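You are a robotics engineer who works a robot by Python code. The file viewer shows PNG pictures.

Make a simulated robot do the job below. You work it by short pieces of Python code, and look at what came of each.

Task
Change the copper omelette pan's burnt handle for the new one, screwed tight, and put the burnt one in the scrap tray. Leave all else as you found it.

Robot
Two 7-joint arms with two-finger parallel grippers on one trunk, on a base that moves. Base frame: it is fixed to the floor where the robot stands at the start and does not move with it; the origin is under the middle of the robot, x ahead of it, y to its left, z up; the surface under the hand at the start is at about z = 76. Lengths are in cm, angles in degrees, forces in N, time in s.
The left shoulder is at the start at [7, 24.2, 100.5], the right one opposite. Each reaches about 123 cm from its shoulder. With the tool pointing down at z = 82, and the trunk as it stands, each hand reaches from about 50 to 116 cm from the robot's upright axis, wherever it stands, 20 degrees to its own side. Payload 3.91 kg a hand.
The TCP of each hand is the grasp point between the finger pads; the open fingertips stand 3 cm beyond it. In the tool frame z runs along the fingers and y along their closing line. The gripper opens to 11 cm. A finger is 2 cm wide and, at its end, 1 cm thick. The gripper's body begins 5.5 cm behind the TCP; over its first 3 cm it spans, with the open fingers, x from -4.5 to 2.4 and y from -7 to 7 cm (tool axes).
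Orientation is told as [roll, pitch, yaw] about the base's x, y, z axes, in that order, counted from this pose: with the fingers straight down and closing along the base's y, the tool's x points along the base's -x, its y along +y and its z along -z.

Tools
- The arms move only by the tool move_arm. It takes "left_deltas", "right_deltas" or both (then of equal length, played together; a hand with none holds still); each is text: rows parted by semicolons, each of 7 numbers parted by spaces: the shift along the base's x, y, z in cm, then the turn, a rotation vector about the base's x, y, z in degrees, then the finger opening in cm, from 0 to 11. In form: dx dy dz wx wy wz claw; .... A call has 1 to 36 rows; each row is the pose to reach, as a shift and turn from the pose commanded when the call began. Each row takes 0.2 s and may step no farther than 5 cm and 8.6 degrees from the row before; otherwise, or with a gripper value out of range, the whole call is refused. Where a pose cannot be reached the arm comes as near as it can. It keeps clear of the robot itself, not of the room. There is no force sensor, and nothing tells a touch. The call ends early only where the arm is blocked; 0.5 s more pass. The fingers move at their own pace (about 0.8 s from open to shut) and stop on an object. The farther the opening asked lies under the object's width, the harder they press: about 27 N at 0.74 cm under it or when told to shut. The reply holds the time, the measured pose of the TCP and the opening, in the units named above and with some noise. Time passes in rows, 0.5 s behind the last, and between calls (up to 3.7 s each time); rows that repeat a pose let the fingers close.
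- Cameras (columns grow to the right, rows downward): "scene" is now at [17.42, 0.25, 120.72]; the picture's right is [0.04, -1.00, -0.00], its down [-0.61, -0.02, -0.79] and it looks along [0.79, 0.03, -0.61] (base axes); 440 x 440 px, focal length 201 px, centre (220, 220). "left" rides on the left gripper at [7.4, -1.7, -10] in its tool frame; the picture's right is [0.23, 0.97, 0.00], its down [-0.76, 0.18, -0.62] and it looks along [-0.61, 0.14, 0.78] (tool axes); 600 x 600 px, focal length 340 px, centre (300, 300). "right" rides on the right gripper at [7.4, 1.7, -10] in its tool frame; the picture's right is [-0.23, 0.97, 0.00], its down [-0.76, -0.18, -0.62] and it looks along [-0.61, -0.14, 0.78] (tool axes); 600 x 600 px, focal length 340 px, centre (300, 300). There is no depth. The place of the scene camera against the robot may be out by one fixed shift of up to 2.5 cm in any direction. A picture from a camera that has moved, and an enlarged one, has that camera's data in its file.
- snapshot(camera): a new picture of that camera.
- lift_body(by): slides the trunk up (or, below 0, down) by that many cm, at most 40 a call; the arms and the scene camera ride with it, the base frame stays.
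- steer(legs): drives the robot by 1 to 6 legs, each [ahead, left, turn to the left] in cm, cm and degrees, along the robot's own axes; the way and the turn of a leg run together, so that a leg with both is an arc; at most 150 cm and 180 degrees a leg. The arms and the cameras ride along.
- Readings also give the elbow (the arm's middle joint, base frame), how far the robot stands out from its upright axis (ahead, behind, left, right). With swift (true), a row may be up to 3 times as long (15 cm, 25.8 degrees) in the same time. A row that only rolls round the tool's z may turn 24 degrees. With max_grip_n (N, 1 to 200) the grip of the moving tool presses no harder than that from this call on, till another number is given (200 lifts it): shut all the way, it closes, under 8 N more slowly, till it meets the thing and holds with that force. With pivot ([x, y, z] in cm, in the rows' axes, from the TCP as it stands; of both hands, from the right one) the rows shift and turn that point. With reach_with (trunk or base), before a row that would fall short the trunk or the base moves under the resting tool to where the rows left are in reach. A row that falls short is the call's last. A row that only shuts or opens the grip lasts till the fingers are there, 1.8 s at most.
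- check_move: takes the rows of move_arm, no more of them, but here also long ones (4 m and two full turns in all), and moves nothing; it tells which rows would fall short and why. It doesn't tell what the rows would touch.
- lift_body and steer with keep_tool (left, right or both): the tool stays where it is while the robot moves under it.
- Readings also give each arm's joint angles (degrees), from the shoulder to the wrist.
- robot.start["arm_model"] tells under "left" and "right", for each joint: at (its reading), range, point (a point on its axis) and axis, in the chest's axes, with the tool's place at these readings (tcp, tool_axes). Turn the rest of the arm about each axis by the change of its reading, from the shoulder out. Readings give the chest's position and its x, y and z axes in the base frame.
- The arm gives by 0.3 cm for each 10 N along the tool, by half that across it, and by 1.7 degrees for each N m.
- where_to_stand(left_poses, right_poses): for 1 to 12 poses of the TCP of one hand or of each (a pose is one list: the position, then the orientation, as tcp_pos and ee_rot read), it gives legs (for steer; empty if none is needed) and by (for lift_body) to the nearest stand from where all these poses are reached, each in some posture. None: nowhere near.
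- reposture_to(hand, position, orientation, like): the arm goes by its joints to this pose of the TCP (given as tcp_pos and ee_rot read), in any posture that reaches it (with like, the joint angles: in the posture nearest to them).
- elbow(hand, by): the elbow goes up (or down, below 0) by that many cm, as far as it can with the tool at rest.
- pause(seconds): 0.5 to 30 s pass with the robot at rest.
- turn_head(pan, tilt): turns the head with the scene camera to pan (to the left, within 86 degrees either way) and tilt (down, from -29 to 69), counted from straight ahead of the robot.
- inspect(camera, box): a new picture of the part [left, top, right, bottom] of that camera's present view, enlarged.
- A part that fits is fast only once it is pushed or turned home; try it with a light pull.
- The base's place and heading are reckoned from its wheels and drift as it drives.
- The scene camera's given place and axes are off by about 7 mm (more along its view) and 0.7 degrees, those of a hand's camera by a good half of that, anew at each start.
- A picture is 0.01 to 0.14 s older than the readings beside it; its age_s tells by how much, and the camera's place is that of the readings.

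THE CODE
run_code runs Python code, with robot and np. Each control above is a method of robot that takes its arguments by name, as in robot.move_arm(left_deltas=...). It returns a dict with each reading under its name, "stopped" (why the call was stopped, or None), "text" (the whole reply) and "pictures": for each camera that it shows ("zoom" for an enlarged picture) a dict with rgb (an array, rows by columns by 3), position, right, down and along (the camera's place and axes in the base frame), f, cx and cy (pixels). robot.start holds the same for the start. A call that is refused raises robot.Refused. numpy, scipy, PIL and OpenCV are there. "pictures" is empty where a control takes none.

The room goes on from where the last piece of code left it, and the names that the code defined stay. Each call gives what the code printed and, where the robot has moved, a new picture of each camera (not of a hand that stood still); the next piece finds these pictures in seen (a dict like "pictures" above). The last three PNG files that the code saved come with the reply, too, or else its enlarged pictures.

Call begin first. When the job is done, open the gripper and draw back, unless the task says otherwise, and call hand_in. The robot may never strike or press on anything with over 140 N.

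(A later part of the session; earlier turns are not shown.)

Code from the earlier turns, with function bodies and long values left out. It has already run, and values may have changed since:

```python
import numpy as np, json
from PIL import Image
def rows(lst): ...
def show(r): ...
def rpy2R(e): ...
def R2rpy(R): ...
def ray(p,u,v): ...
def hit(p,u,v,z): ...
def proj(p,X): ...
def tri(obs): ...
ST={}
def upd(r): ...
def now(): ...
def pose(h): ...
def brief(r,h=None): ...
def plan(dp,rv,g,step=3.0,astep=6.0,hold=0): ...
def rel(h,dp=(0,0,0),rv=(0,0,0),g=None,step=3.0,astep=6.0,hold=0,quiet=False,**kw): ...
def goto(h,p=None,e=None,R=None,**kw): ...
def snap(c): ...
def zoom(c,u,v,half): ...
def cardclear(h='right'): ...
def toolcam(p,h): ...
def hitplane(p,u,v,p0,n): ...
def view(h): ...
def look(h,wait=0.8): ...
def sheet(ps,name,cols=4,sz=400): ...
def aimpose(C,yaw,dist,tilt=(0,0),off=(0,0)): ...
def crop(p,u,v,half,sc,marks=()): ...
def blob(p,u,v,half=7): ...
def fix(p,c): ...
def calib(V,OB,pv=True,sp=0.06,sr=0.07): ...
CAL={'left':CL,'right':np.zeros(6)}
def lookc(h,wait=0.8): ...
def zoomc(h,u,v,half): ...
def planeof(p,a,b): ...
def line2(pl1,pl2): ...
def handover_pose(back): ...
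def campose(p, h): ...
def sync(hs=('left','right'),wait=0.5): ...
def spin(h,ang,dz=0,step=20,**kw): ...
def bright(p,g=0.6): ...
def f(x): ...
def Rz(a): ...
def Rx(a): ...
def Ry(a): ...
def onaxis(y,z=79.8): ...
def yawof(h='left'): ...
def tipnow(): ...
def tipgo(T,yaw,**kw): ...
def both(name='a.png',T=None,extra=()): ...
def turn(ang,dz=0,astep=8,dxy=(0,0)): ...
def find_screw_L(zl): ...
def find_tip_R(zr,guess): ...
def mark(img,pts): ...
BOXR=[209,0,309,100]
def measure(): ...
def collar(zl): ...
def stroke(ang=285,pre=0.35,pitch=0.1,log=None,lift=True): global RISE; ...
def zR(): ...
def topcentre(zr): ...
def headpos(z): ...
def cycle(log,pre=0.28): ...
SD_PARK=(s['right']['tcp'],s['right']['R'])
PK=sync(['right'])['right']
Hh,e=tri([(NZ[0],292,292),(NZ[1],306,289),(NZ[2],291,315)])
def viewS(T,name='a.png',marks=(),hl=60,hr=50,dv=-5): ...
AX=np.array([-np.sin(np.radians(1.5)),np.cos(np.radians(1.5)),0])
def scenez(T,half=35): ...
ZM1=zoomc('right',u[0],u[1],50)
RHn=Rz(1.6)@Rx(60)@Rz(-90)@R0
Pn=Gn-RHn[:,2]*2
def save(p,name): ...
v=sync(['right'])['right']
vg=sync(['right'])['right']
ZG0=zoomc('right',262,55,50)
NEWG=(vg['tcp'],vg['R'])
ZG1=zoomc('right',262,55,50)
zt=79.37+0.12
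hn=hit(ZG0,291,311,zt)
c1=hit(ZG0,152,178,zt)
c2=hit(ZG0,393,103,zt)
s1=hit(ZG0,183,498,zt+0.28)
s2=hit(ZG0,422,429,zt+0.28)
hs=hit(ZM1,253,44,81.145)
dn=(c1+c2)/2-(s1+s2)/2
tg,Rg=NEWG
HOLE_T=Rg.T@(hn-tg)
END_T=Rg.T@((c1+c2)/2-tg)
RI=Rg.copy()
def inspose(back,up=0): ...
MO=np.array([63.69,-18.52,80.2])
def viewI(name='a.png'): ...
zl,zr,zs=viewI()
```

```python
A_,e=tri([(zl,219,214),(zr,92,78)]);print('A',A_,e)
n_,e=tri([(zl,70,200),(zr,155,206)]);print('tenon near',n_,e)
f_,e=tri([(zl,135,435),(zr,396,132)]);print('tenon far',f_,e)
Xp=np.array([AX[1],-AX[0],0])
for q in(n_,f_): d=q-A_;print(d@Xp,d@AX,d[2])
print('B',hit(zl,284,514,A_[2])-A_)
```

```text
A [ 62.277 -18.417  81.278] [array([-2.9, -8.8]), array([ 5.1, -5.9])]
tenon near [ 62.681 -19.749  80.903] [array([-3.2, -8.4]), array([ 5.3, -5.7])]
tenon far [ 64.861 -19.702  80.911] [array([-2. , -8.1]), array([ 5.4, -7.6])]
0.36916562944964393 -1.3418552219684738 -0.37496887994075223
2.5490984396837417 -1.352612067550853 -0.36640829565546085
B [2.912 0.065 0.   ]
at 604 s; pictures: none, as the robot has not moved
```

```python
r=rel('right',AX*2.2+[0,0,0.02],step=0.2,quiet=True)
zl,zr,zs=viewI()
```

```text
hole at [ 63.809 -19.849  80.672] end [ 63.755 -17.605  80.674] [  0.008  60.06  -88.773] L [ 63.489 -10.262  81.484]
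at 607 s; pictures: scene, right, a.png
```

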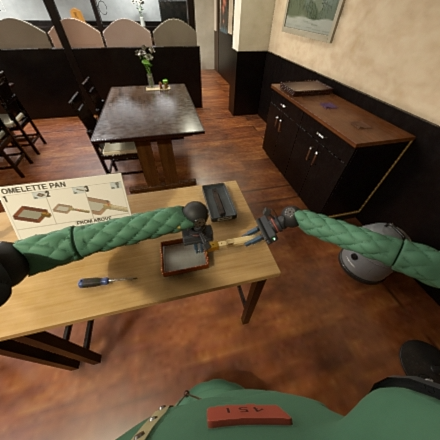

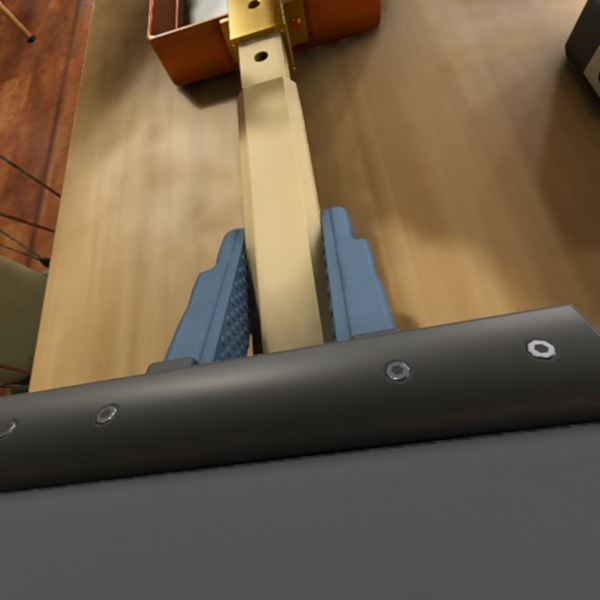

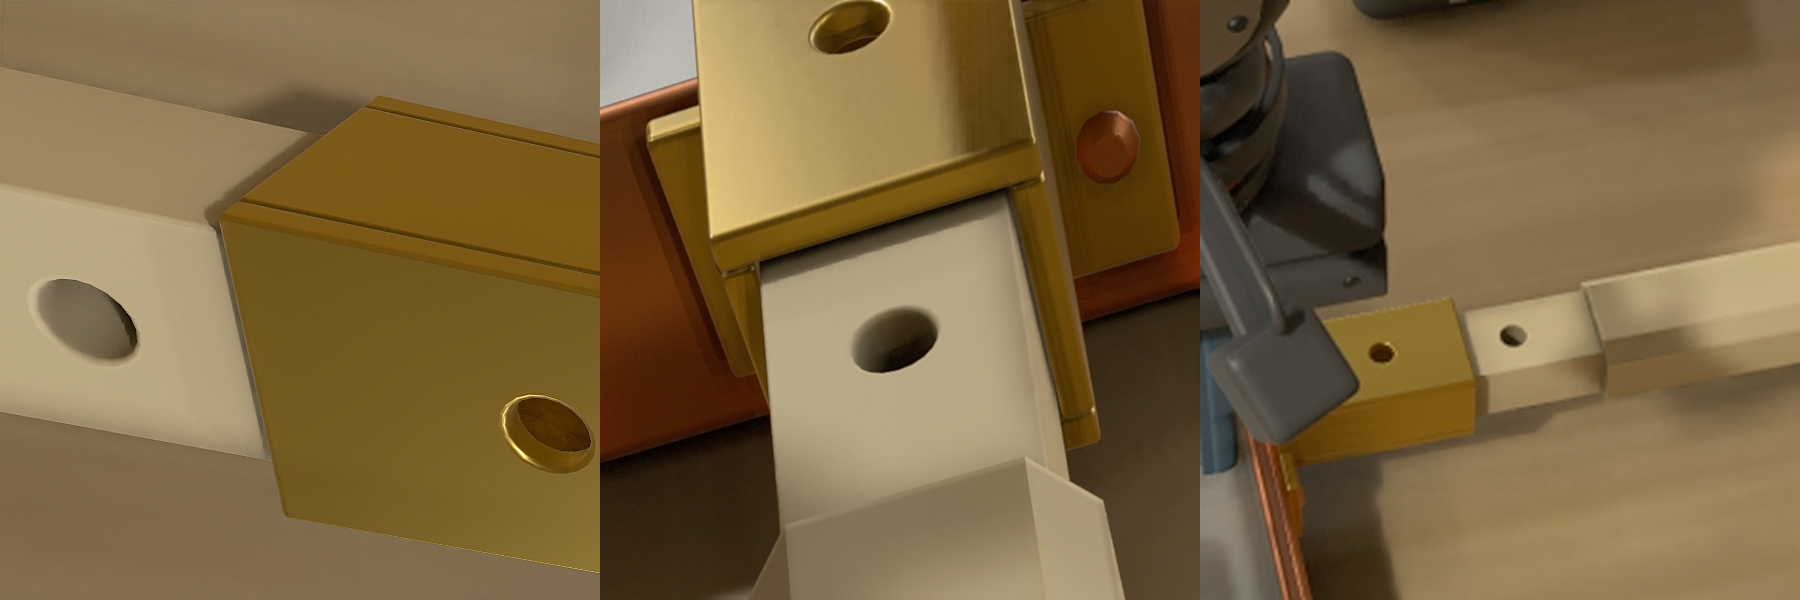

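```python
r=rel('right',AX*3.25,step=0.2,quiet=True)
zl,zr,zs=viewI()
```

```text
hole at [ 63.7   -16.54   80.869] end [ 63.645 -14.296  80.87 ] [ -0.08   60.014 -88.815] L [ 63.499 -10.251  81.474]
at 612 s; pictures: scene, right, a.png
```

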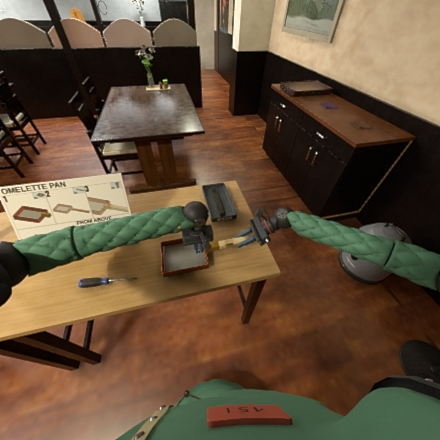

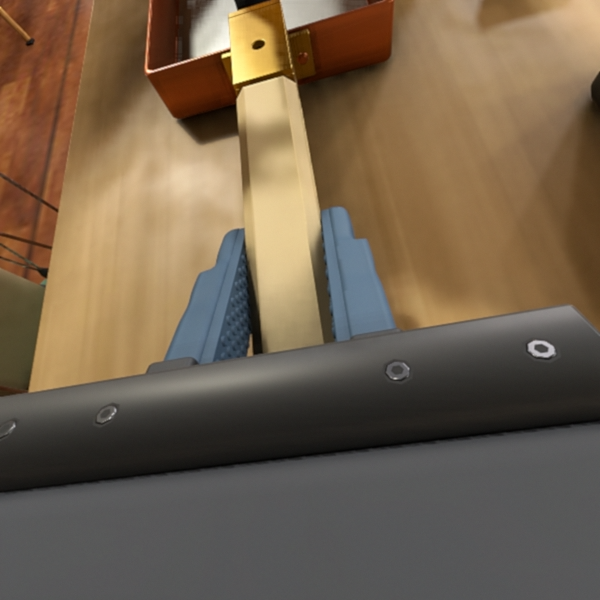

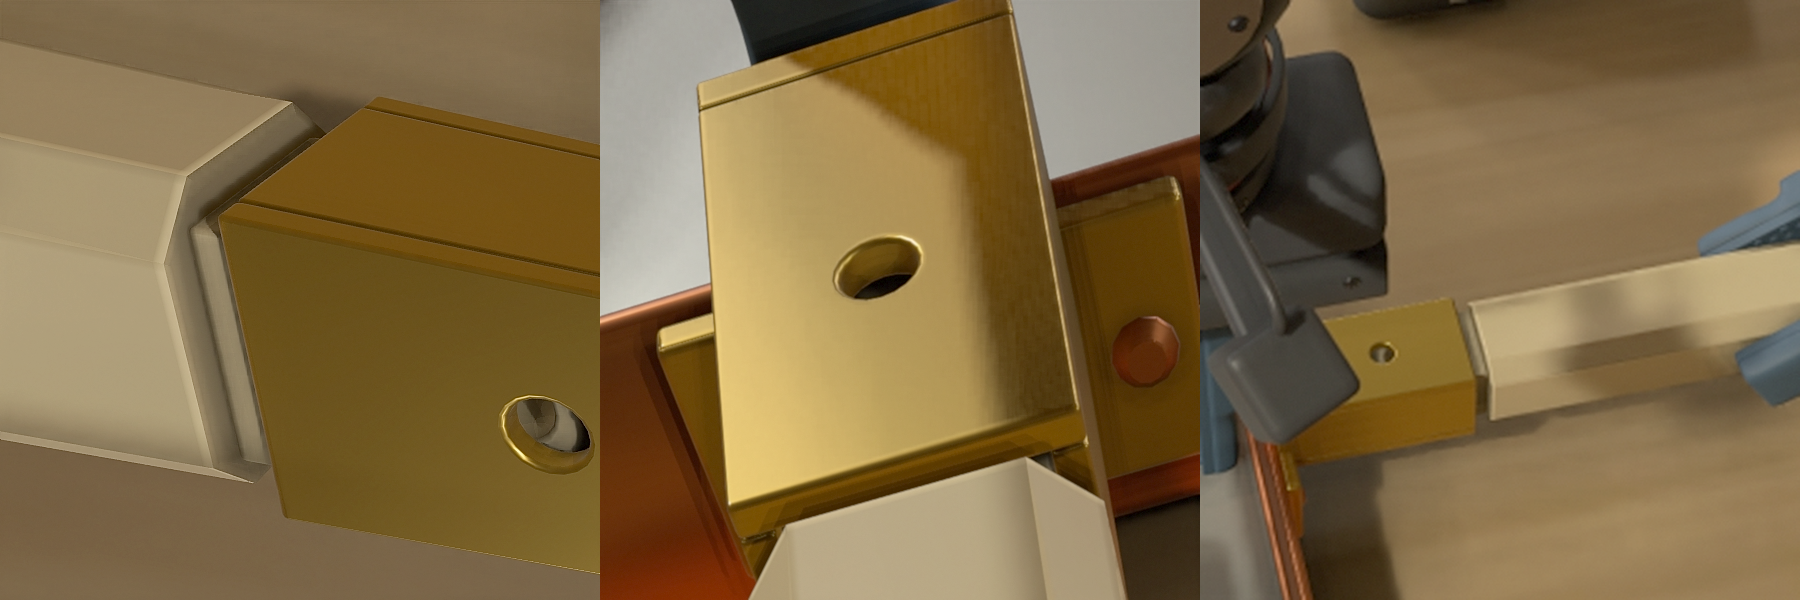

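```python
r=rel('right',AX*0.6,step=0.1,quiet=True)
zl,zr,zs=viewI()
```

```text
hole at [ 63.714 -16.169  80.98 ] end [ 63.652 -13.925  80.984] [  0.193  60.097 -88.405] L [ 63.489 -10.261  81.474]
at 614 s; pictures: scene, right, a.png
```

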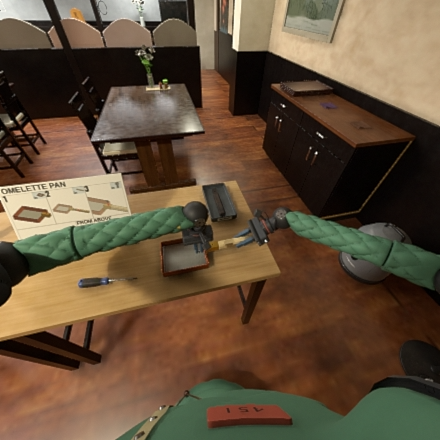

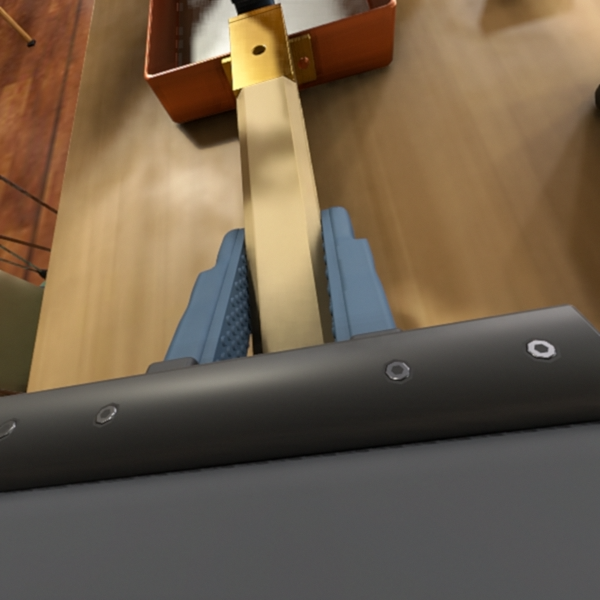

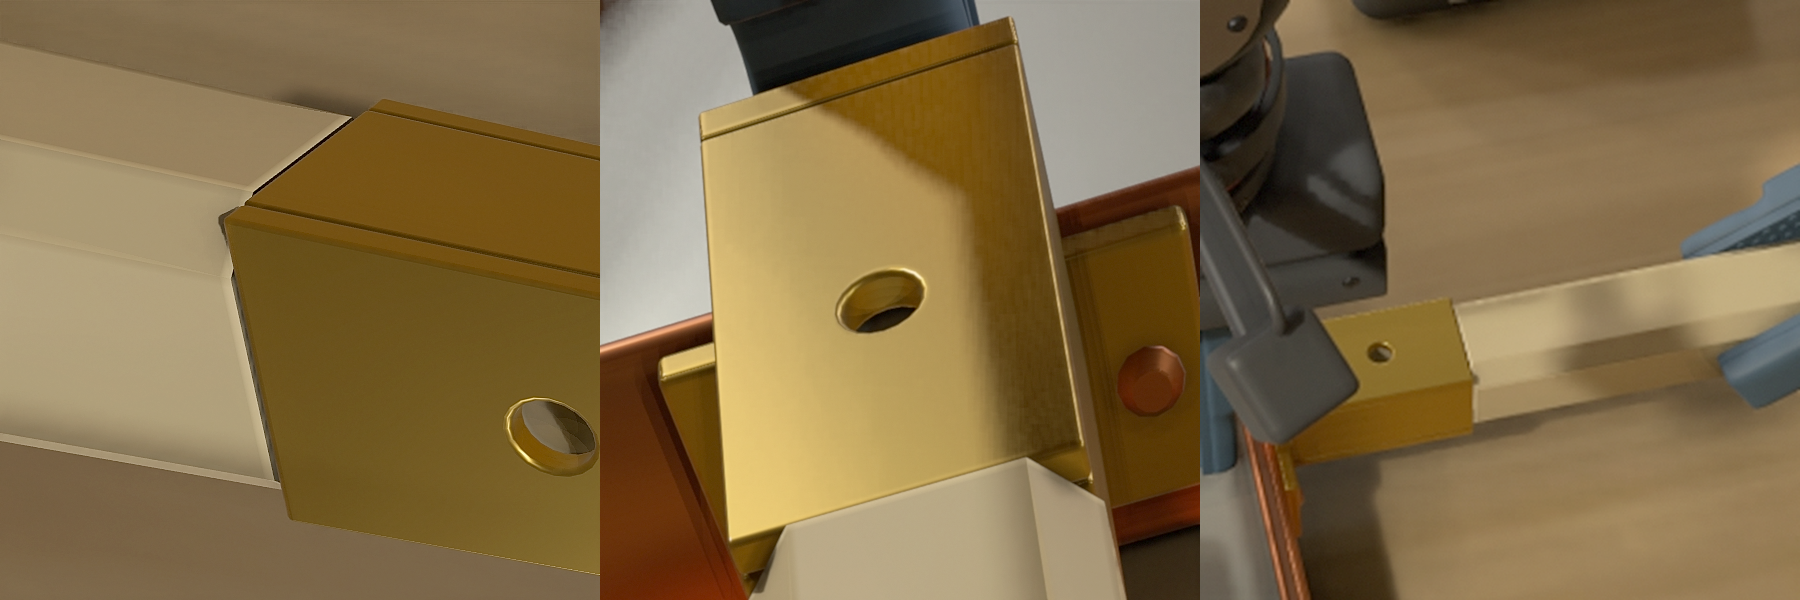

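```python
r=rel('right',AX*0.1,step=0.05,quiet=True)
r=rel('left',[0,0.3,6.5],step=1.2,quiet=True)
r=goto('left',[70.8,-14.4,88],step=1.5,quiet=True)
s=sync();HOLE=np.array([63.63,-16.1,81.05]);u=proj(s['left'],HOLE);print(u)
z=zoomc('left',u[0],u[1],50)
save(np.array(Image.fromarray(bright(z,0.6)).resize((900,900),Image.LANCZOS)),'a.png');ZTOP=z
```

```text
[297.508  37.84 ]
at 618 s; pictures: scene, left, a.png
```

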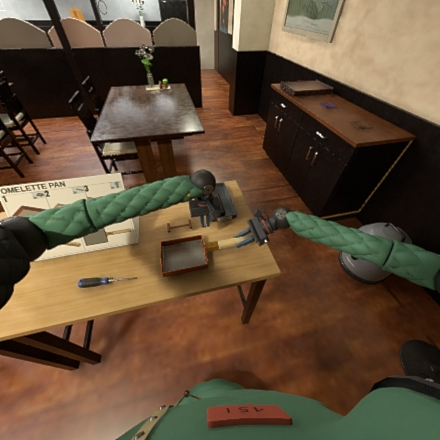

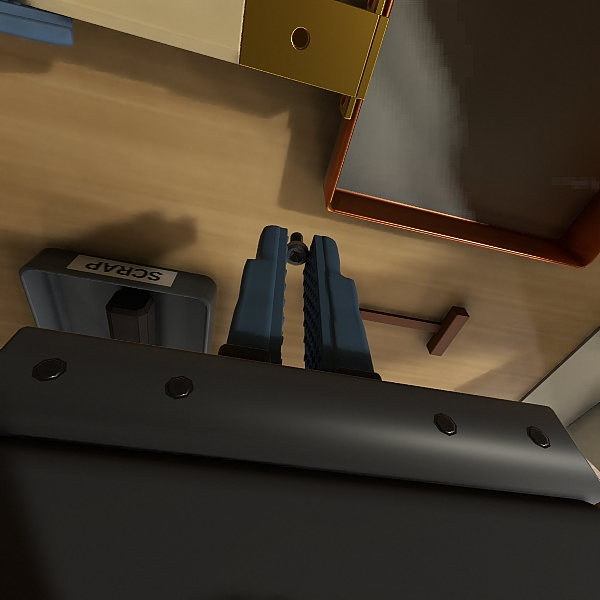

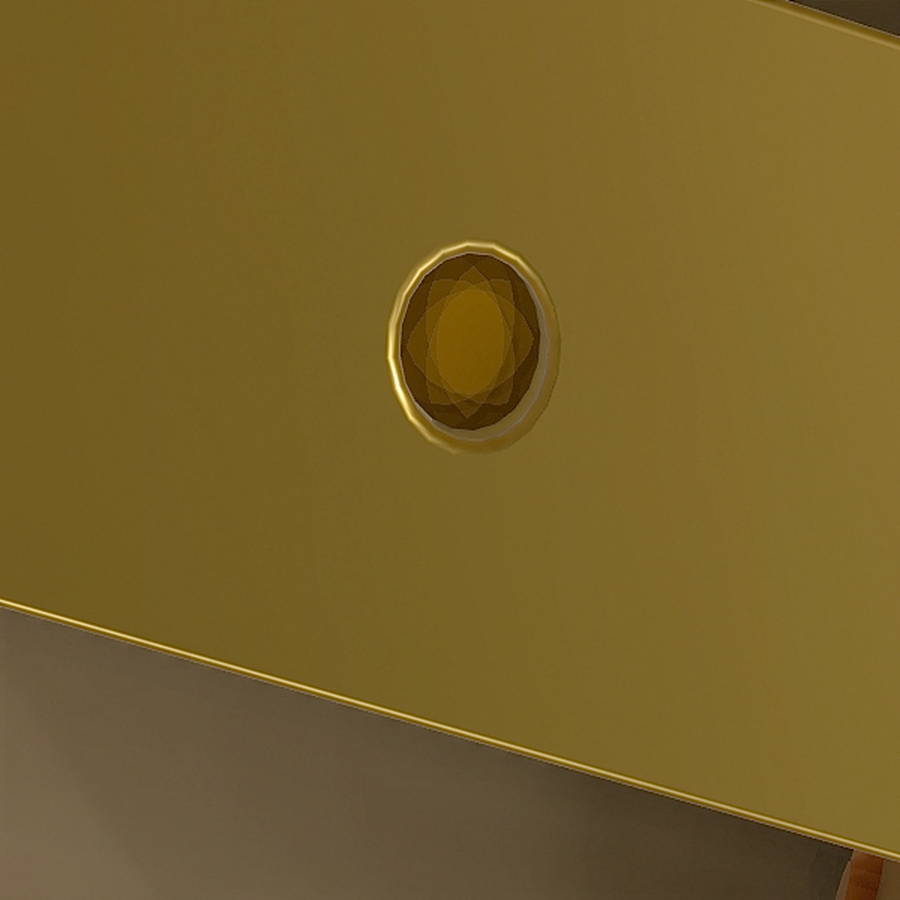

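```python
HOLE=hit(ZTOP,474/1.5,348/1.5,81.05);print(HOLE)
r=goto('left',[63.6,-16.12,87.5],[0,0,1.6],step=1.5,quiet=True)
sync();r=goto('left',[63.6,-16.12,85.6],[0,0,1.6],step=0.5,quiet=True)
def viewH(name='a.png'):
    s=sync();zl=zoomc('left',297,240,50);zr=fix(robot.inspect(camera='right',box=BOXR)['pictures']['zoom'],CAL['right']);zs=scenez(HOLE,20)
    sheet([bright(z,0.65) for z in(zl,zr,zs)],name,3,600)
    print('L',np.array(ST['left_tcp_pos']),np.array(ST['left_ee_rot']),ST['left_opening'])
    return zl,zr,zs
zl,zr,zs=viewH()
```

```text
[ 63.623 -15.97   81.05 ]
L [ 63.529 -16.201  85.628] [ 0.2   -0.018  1.67 ] 0.98
at 622 s; pictures: scene, left, a.png
```

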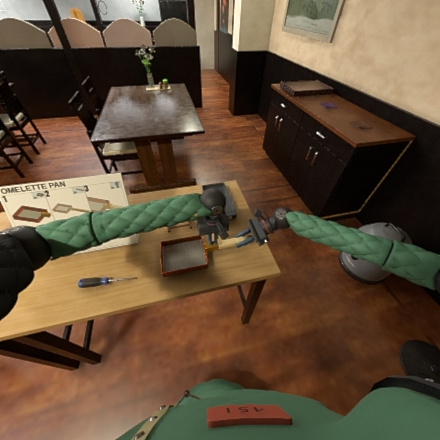

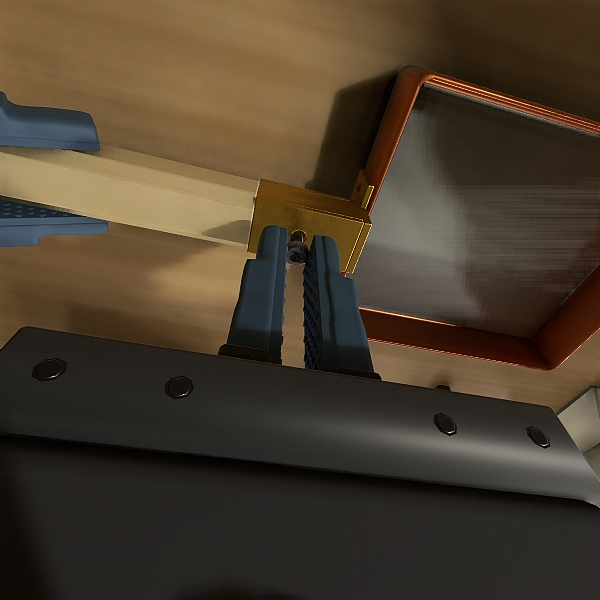

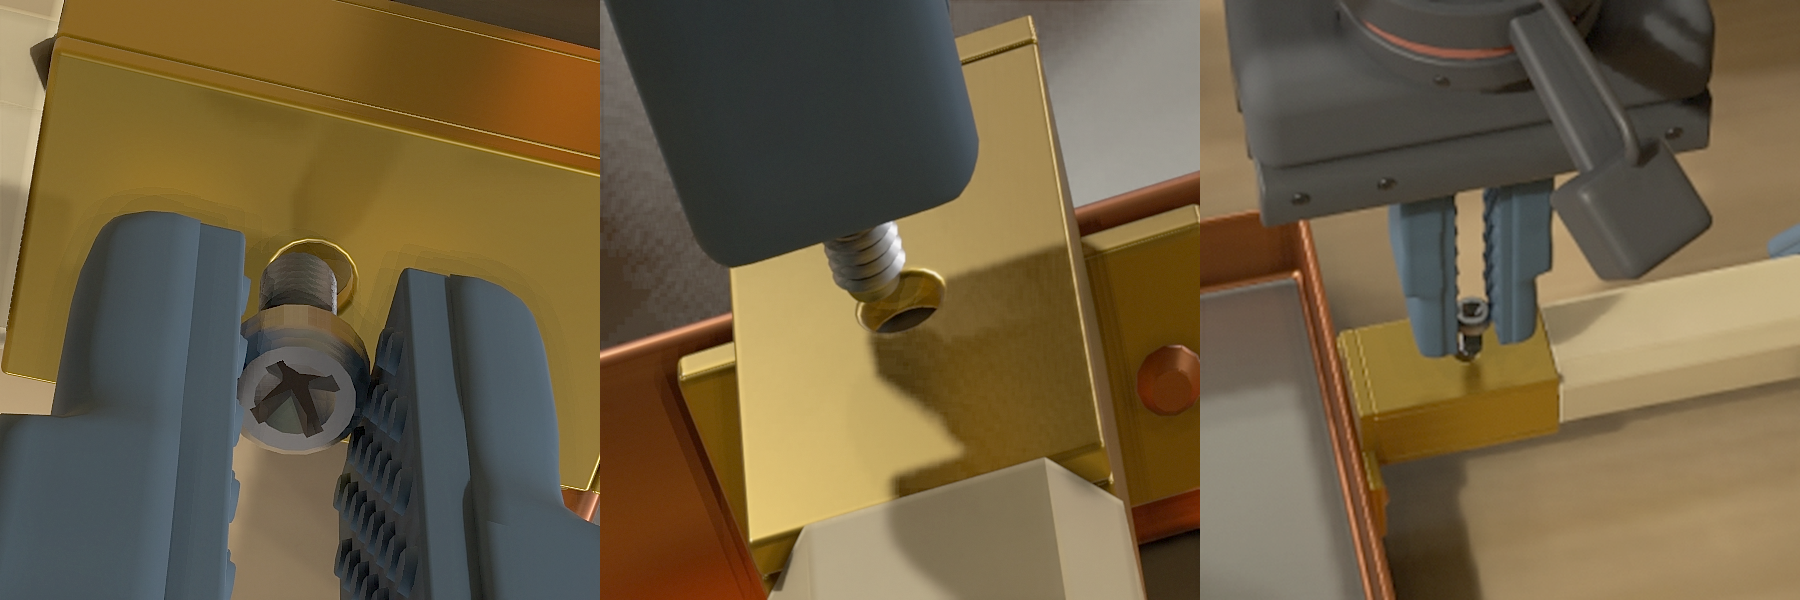

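```python
h_,e=tri([(zl,311,286),(zr,301,302)]);print(h_,e)
t_,e=tri([(zl,298.5,290),(zr,269,265)]);print(t_,e,h_-t_)
d=h_-t_
r=rel('left',[d[0],d[1],0],quiet=True,hold=1)
zl,zr,zs=viewH()
```

```text
[ 63.669 -15.98   81.103] [array([-1.3, -8.1]), array([ 4.6, -7.4])]
[ 63.523 -16.118  81.51 ] [array([-1.2, -7.3]), array([ 4.1, -6.7])] [ 0.146  0.138 -0.407]
L [ 63.737 -16.072  85.662] [ 0.145 -0.056  1.66 ] 0.98
at 623 s; pictures: scene, a.png
```

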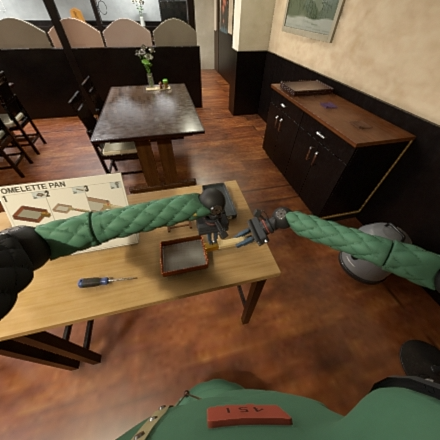

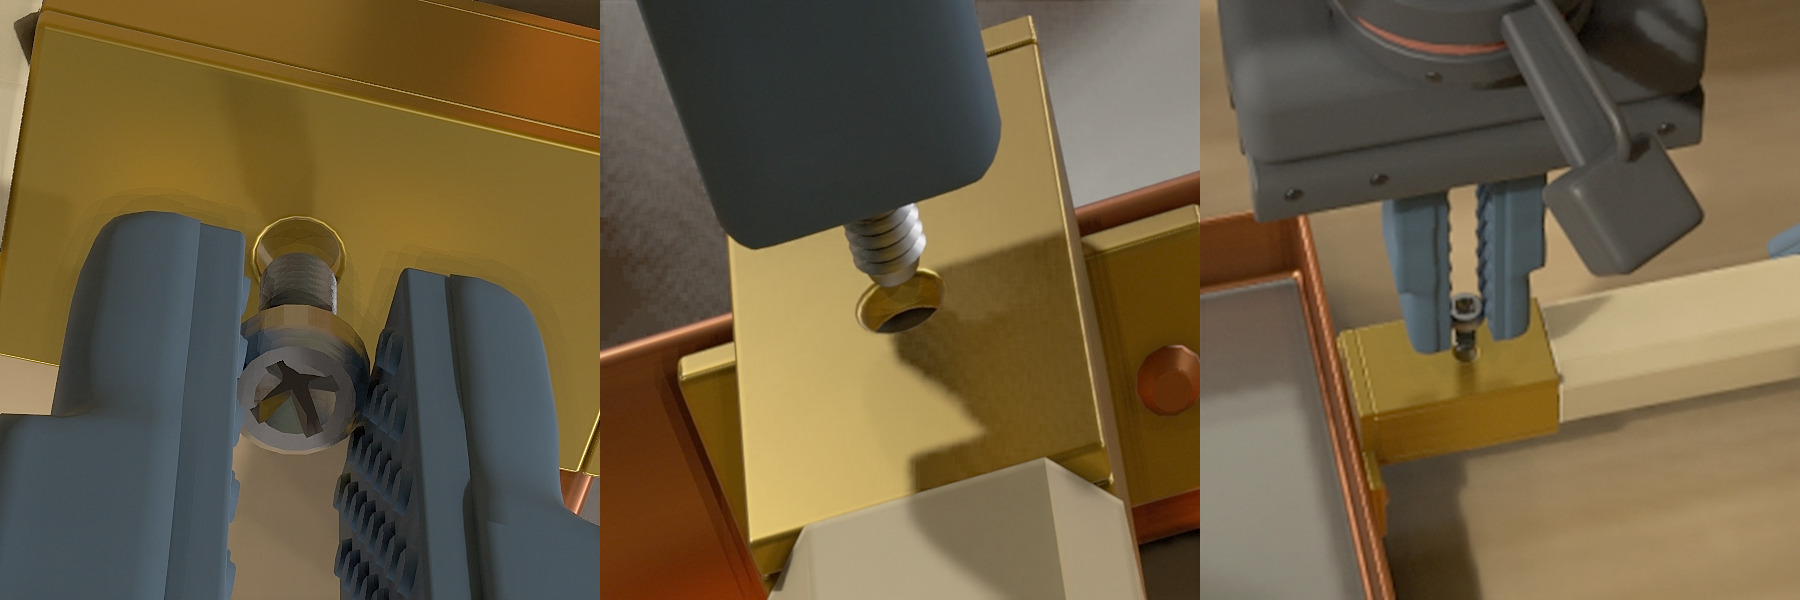

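```python
h_,e=tri([(zl,299,263),(zr,301,302)]);t_,e=tri([(zl,298.5,290),(zr,290,250)]);d=h_-t_;print(d)
r=rel('left',[d[0]*0.8,d[1]*0.8,-0.45],step=0.1,quiet=True)
zl,zr,zs=viewH()
```

```text
[-0.032 -0.008 -0.389]
L [ 63.65  -16.055  85.23 ] [ 0.178 -0.116  1.587] 0.98
at 625 s; pictures: scene, left, a.png
```

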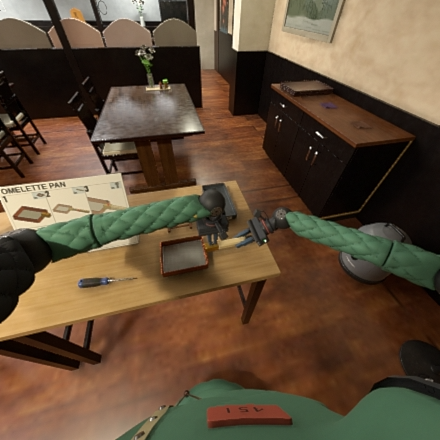

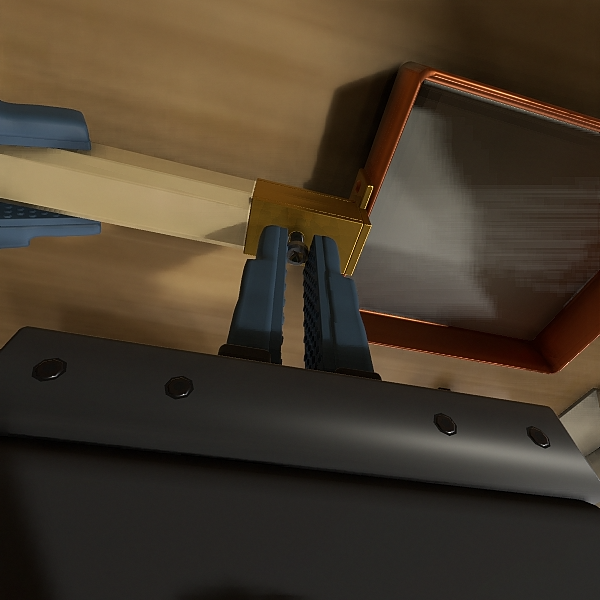

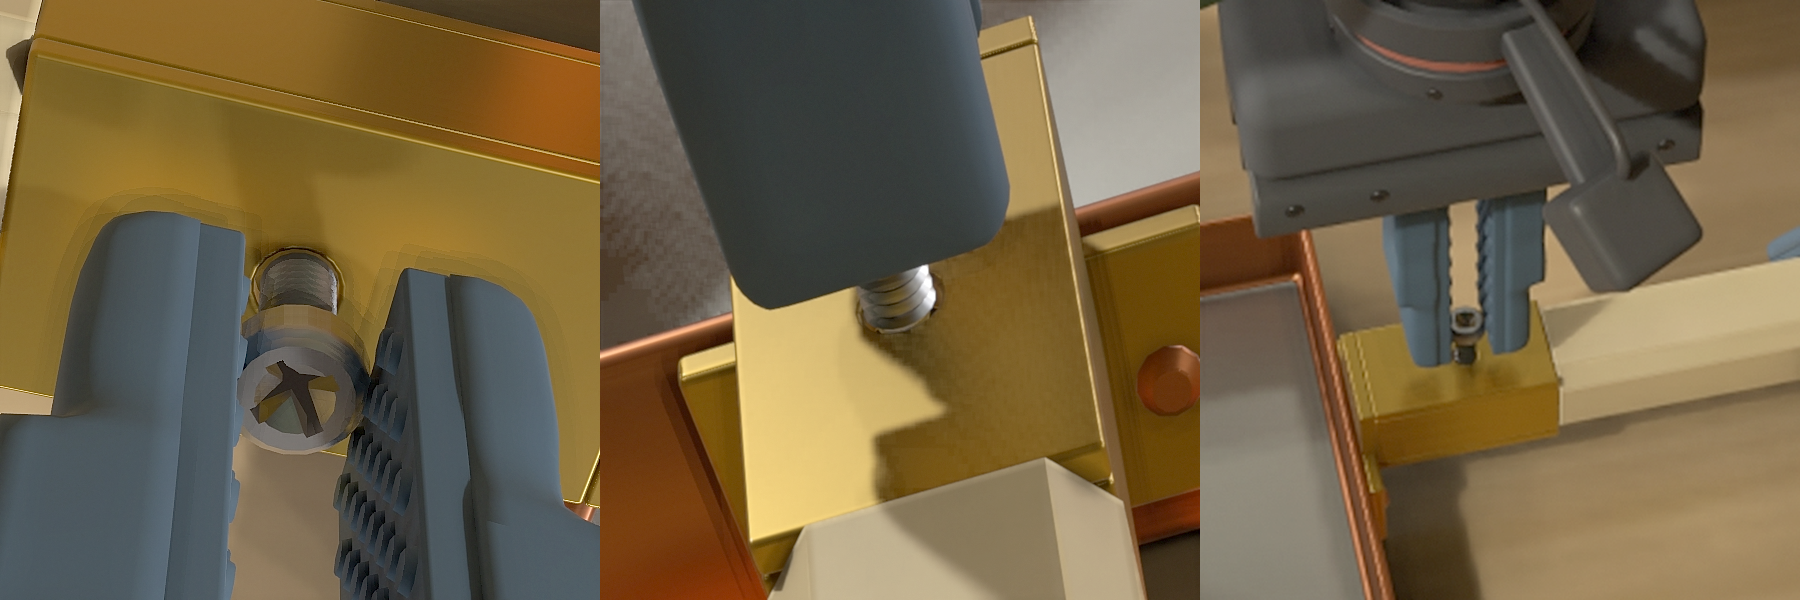

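```python
r=rel('left',[0,0,-0.4],step=0.1,quiet=True)
zl1,zr1,_=viewH('a.png')
r=rel('left',[0,0,-0.4],step=0.1,quiet=True)
zl,zr,zs=viewH('b.png')
```

```text
L [ 63.735 -16.013  84.929] [ 0.196 -0.105  1.653] 0.98
L [ 63.699 -16.001  84.452] [ 0.118 -0.064  1.626] 0.98
at 628 s; pictures: scene, left, a.png, b.png
```

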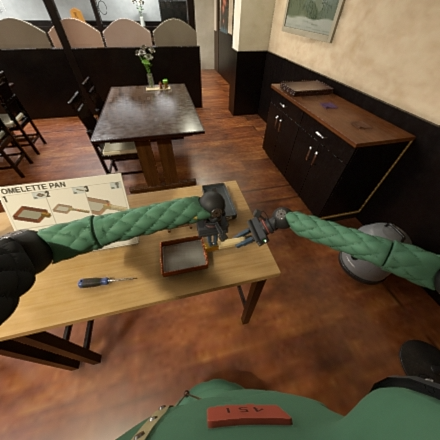

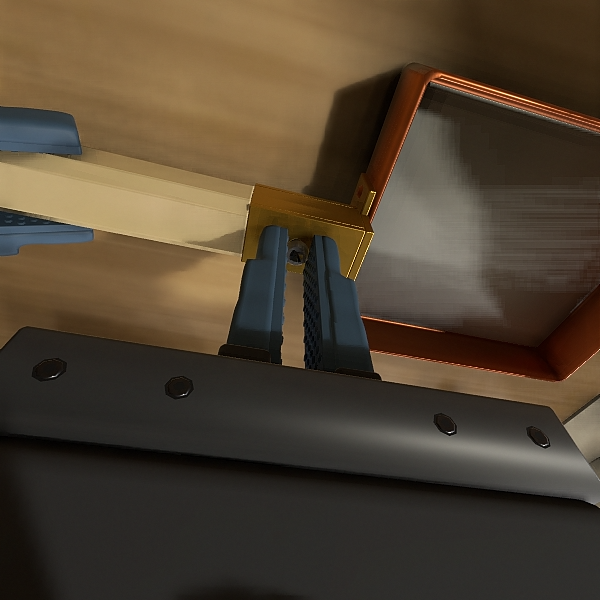

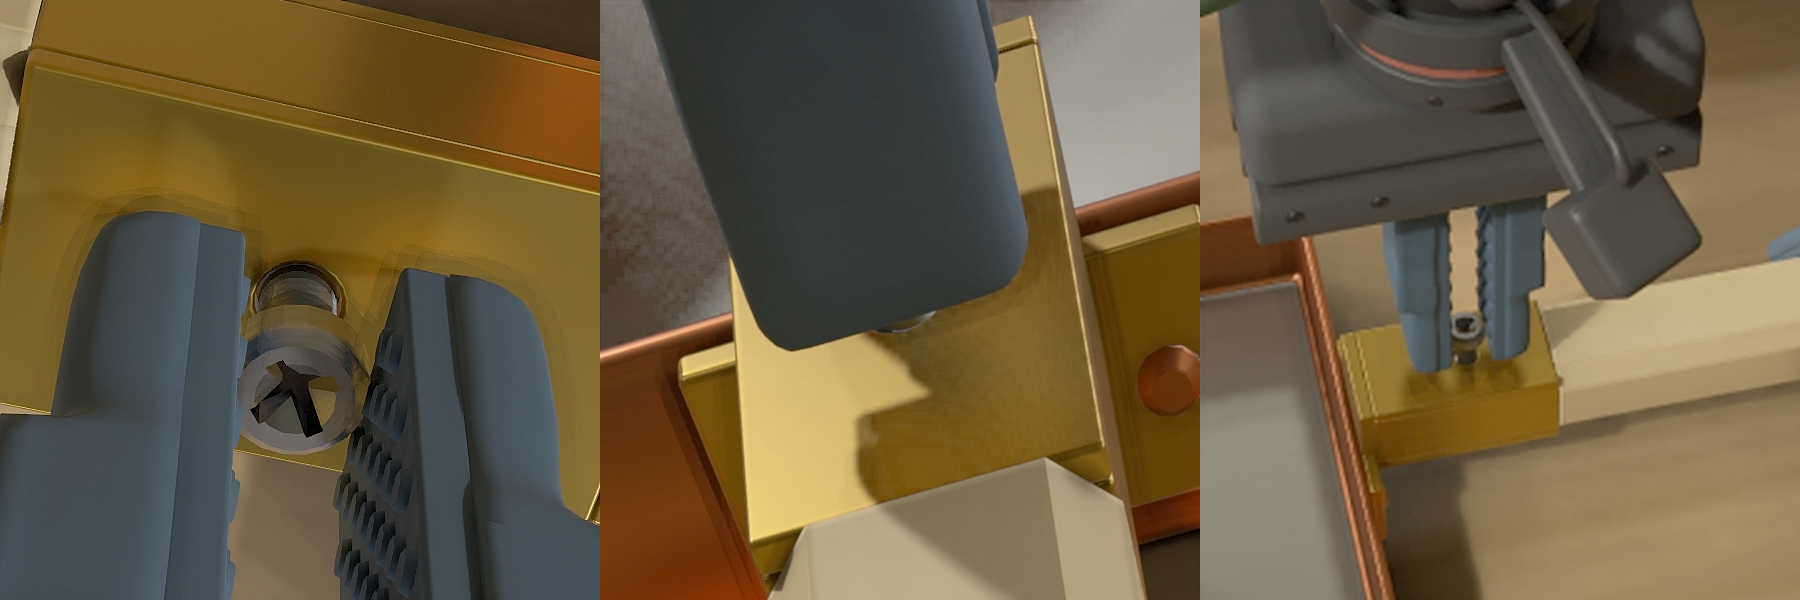

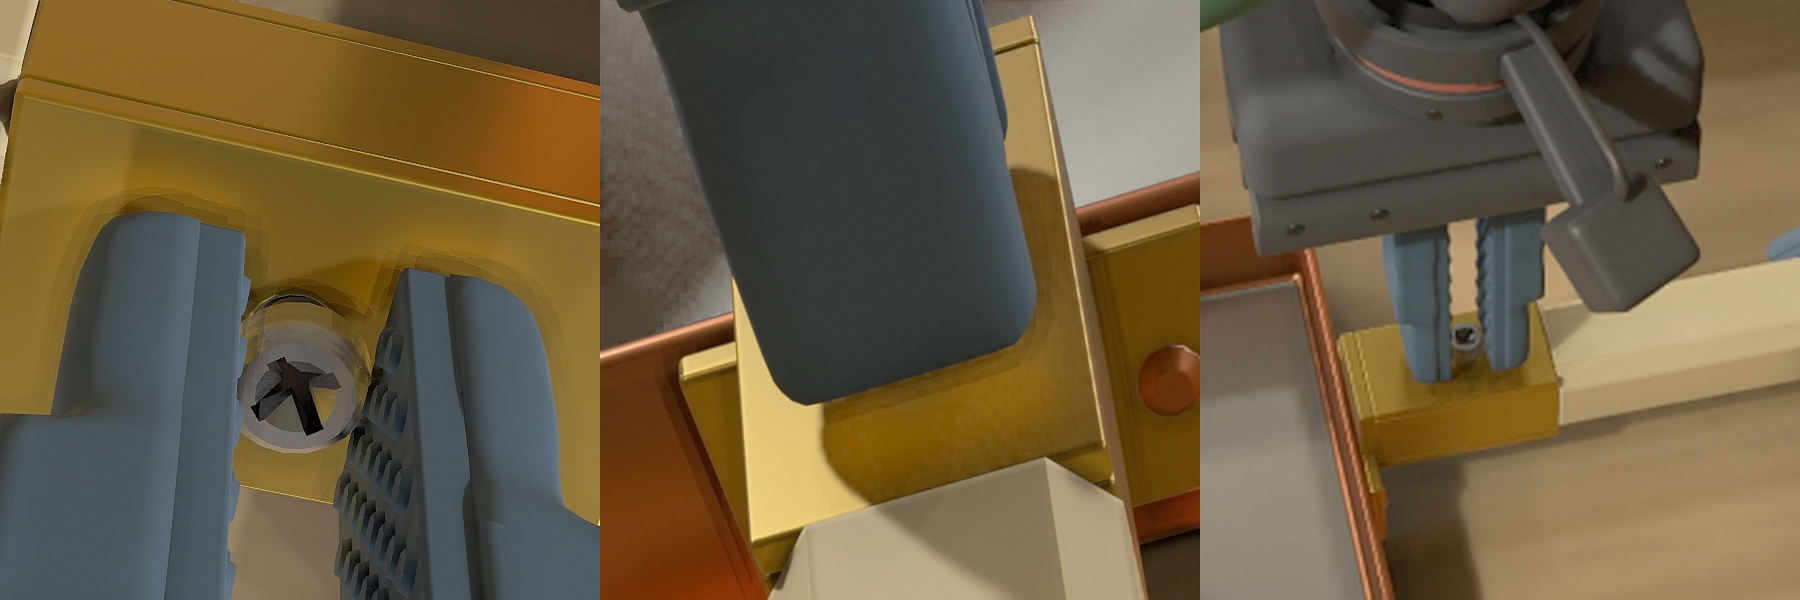

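```python
r=rel('left',[0,0,-0.15],step=0.08,quiet=True)
r=rel('left',[0,0,-0.02],[0,0,-60],astep=5)
r=rel('left',g=1.6,hold=3,quiet=True)
r=rel('left',g=2.6,hold=2,quiet=True)
r=rel('left',[0,0,5],step=0.8,quiet=True)
zl,zr,zs=viewH('a.png')
```

```text
left [63.66, -16.04, 84.4] [-0.1, 0.2, -58.4] open 0.99 q [67.7, 19.1, -94.2, 101.0, -113.3, 83.0, -154.2] elb [54.61, 33.23, 111.38]
  t 631.2 {'stopped': None, "left joints allow a turn about the tool's z of": [20.0, -350.0]}
L [ 63.743 -16.112  89.328] [  0.008   0.175 -58.313] 2.6
at 636 s; pictures: scene, left, a.png
```

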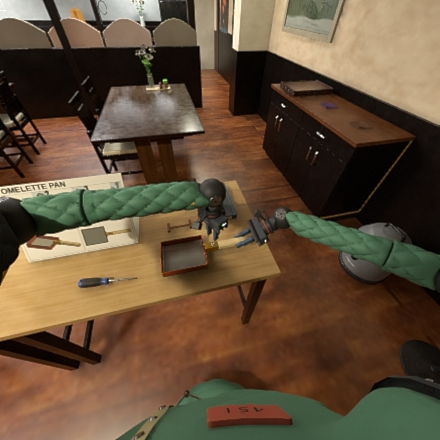

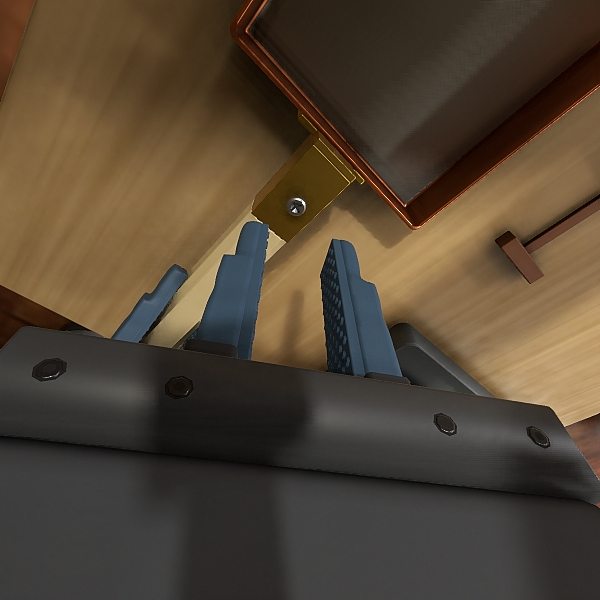

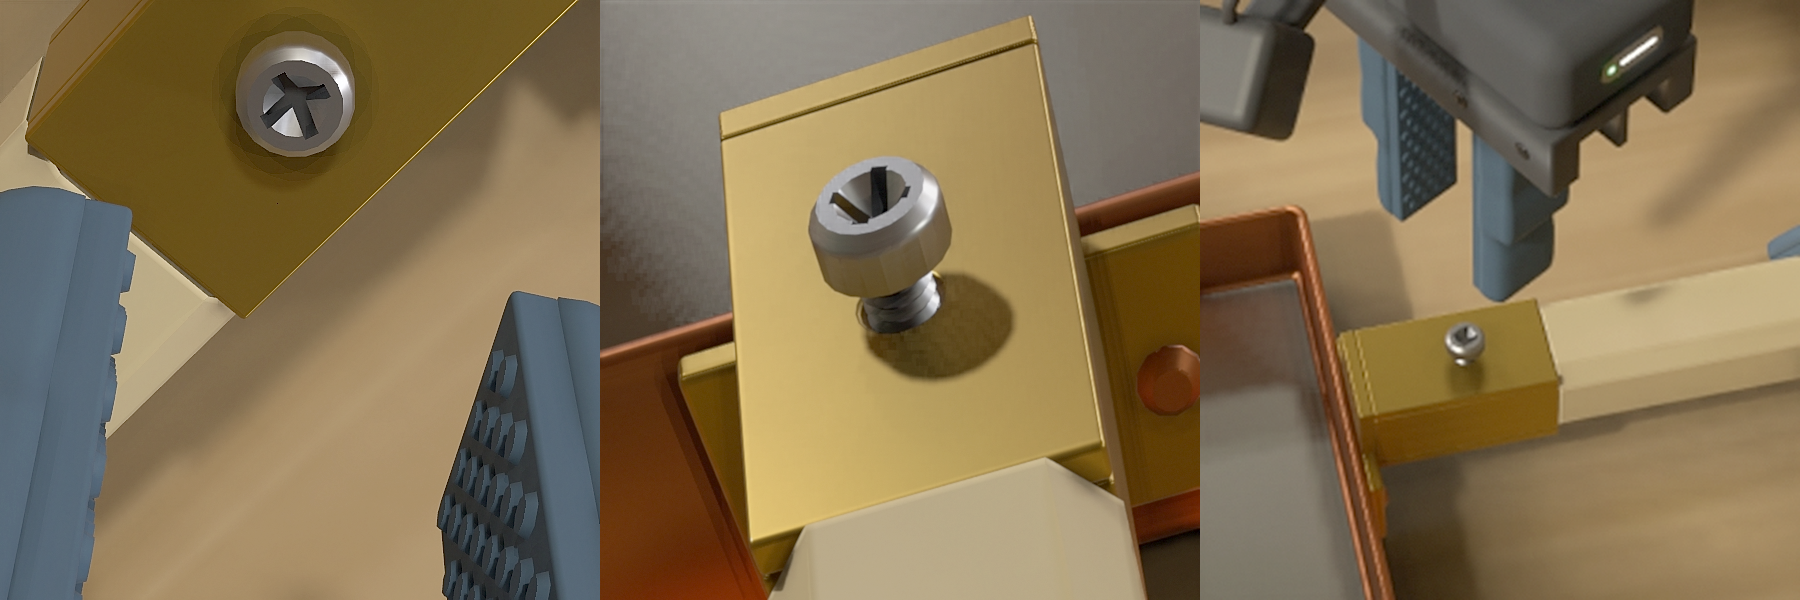

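```python
ZLOOSE=zr
HOLDPOSE=pose('right')
r=rel('left',[0,4,16],[0,0,58],quiet=True)
r=goto('left',[55,42,128],[0,0,0],g=6,quiet=True,max_grip_n=200)
r=rel('right',g=3.6,hold=3,quiet=True)
r=rel('right',g=6.5,hold=2,quiet=True)
sync(['right']);z=fix(robot.inspect(camera='right',box=BOXR)['pictures']['zoom'],CAL['right']);save(bright(z,0.65),'a.png')
r=rel('right',[0,-2,10],step=1.5,quiet=True)
r=goto('right',[62,-28,102],quiet=True)
r=rel('right',rv=[-60,0,0],quiet=True)
r=rel('right',rv=[0,0,178.5],astep=20,quiet=True)
r=goto('right',[58,5,102],[0,0,90],quiet=True)
r=goto('right',SD_PARK[0]+[0,0,13.8],[0,0,90])
v=sync(['right'])['right']
print(hit(v,306,246,79.0),hit(PK,306,246,79.0))
```

```text
right [58.21, 27.17, 93.13] [-0.2, 0.1, 90.1] open 6.5 q [68.6, -2.6, -88.6, 91.1, 67.9, -92.5, 2.9] elb [56.39, -23.21, 111.84]
  t 659.2 {'stopped': None, "right joints allow a turn about the tool's z of": [190.0, -170.0]}
[58.757 33.968 79.   ] [58.658 33.409 79.   ]
at 660 s; pictures: scene, right, left, a.png
```

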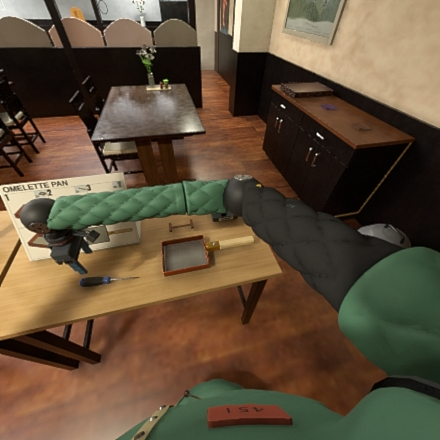

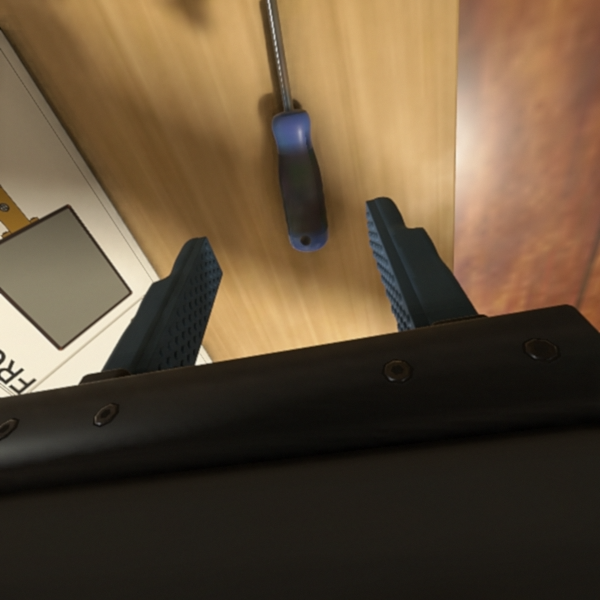

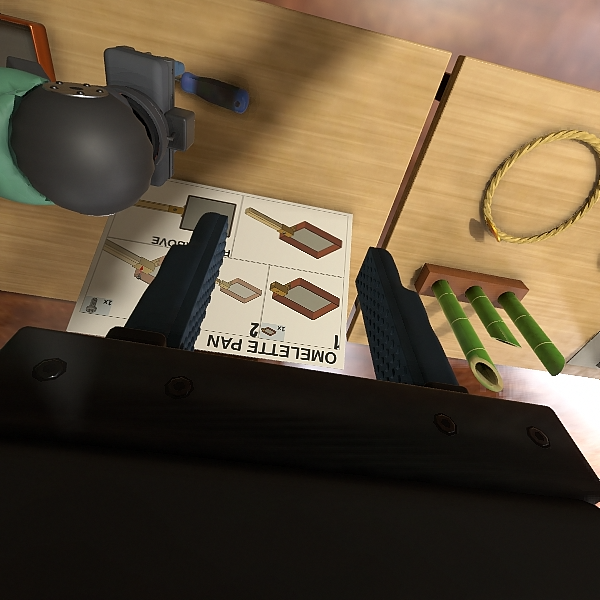

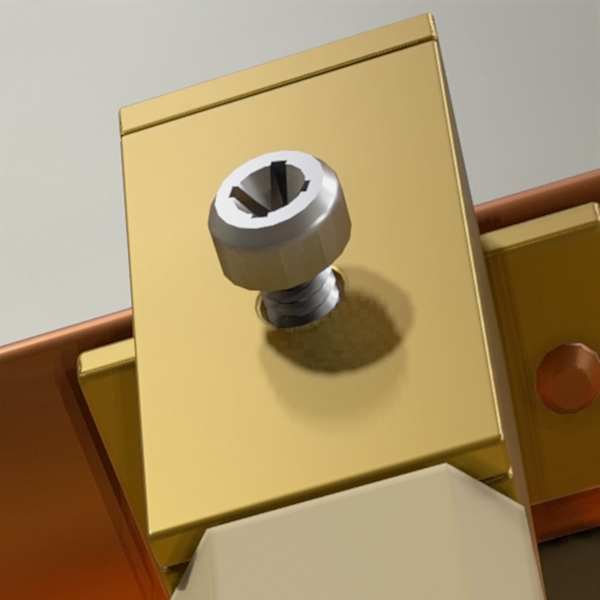

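```python
a=hit(v,305,241,79.0);b=hit(v,287,111,77.3);c=hit(v,270,2,76.5);print(a,b,c,np.degrees(np.arctan2(a[1]-c[1],a[0]-c[0])))
r=goto('right',SD_PARK[0]+[0.1,0,3],[0,0,89.5],step=1.5,quiet=True)
sync(['right']);r=goto('right',[58.12,27.0,79.4],[0,0,89.5],step=0.6,quiet=True)
v=sync(['right'])['right'];print(v['tcp']);save(v,'a.png')
r=rel('right',g=3.8,hold=2,quiet=True)
r=rel('right',g=0,hold=3)
r=rel('right',[0,0,5],step=1,quiet=True)
```

```text
[58.736 33.509 79.   ] [57.948 24.571 77.3  ] [57.55  18.967 76.5  ] 85.33906143598949
[58.03  26.909 79.472]
right [58.15, 27.05, 79.42] [0.3, -0.3, 89.8] open 2.85 q [61.3, -3.0, -94.1, 83.6, 61.6, -84.2, -0.7] elb [53.38, -22.87, 105.32]
  t 666.9 {'stopped': None, "right joints allow a turn about the tool's z of": [190.0, -170.0]}
at 668 s; pictures: scene, right, a.png
```

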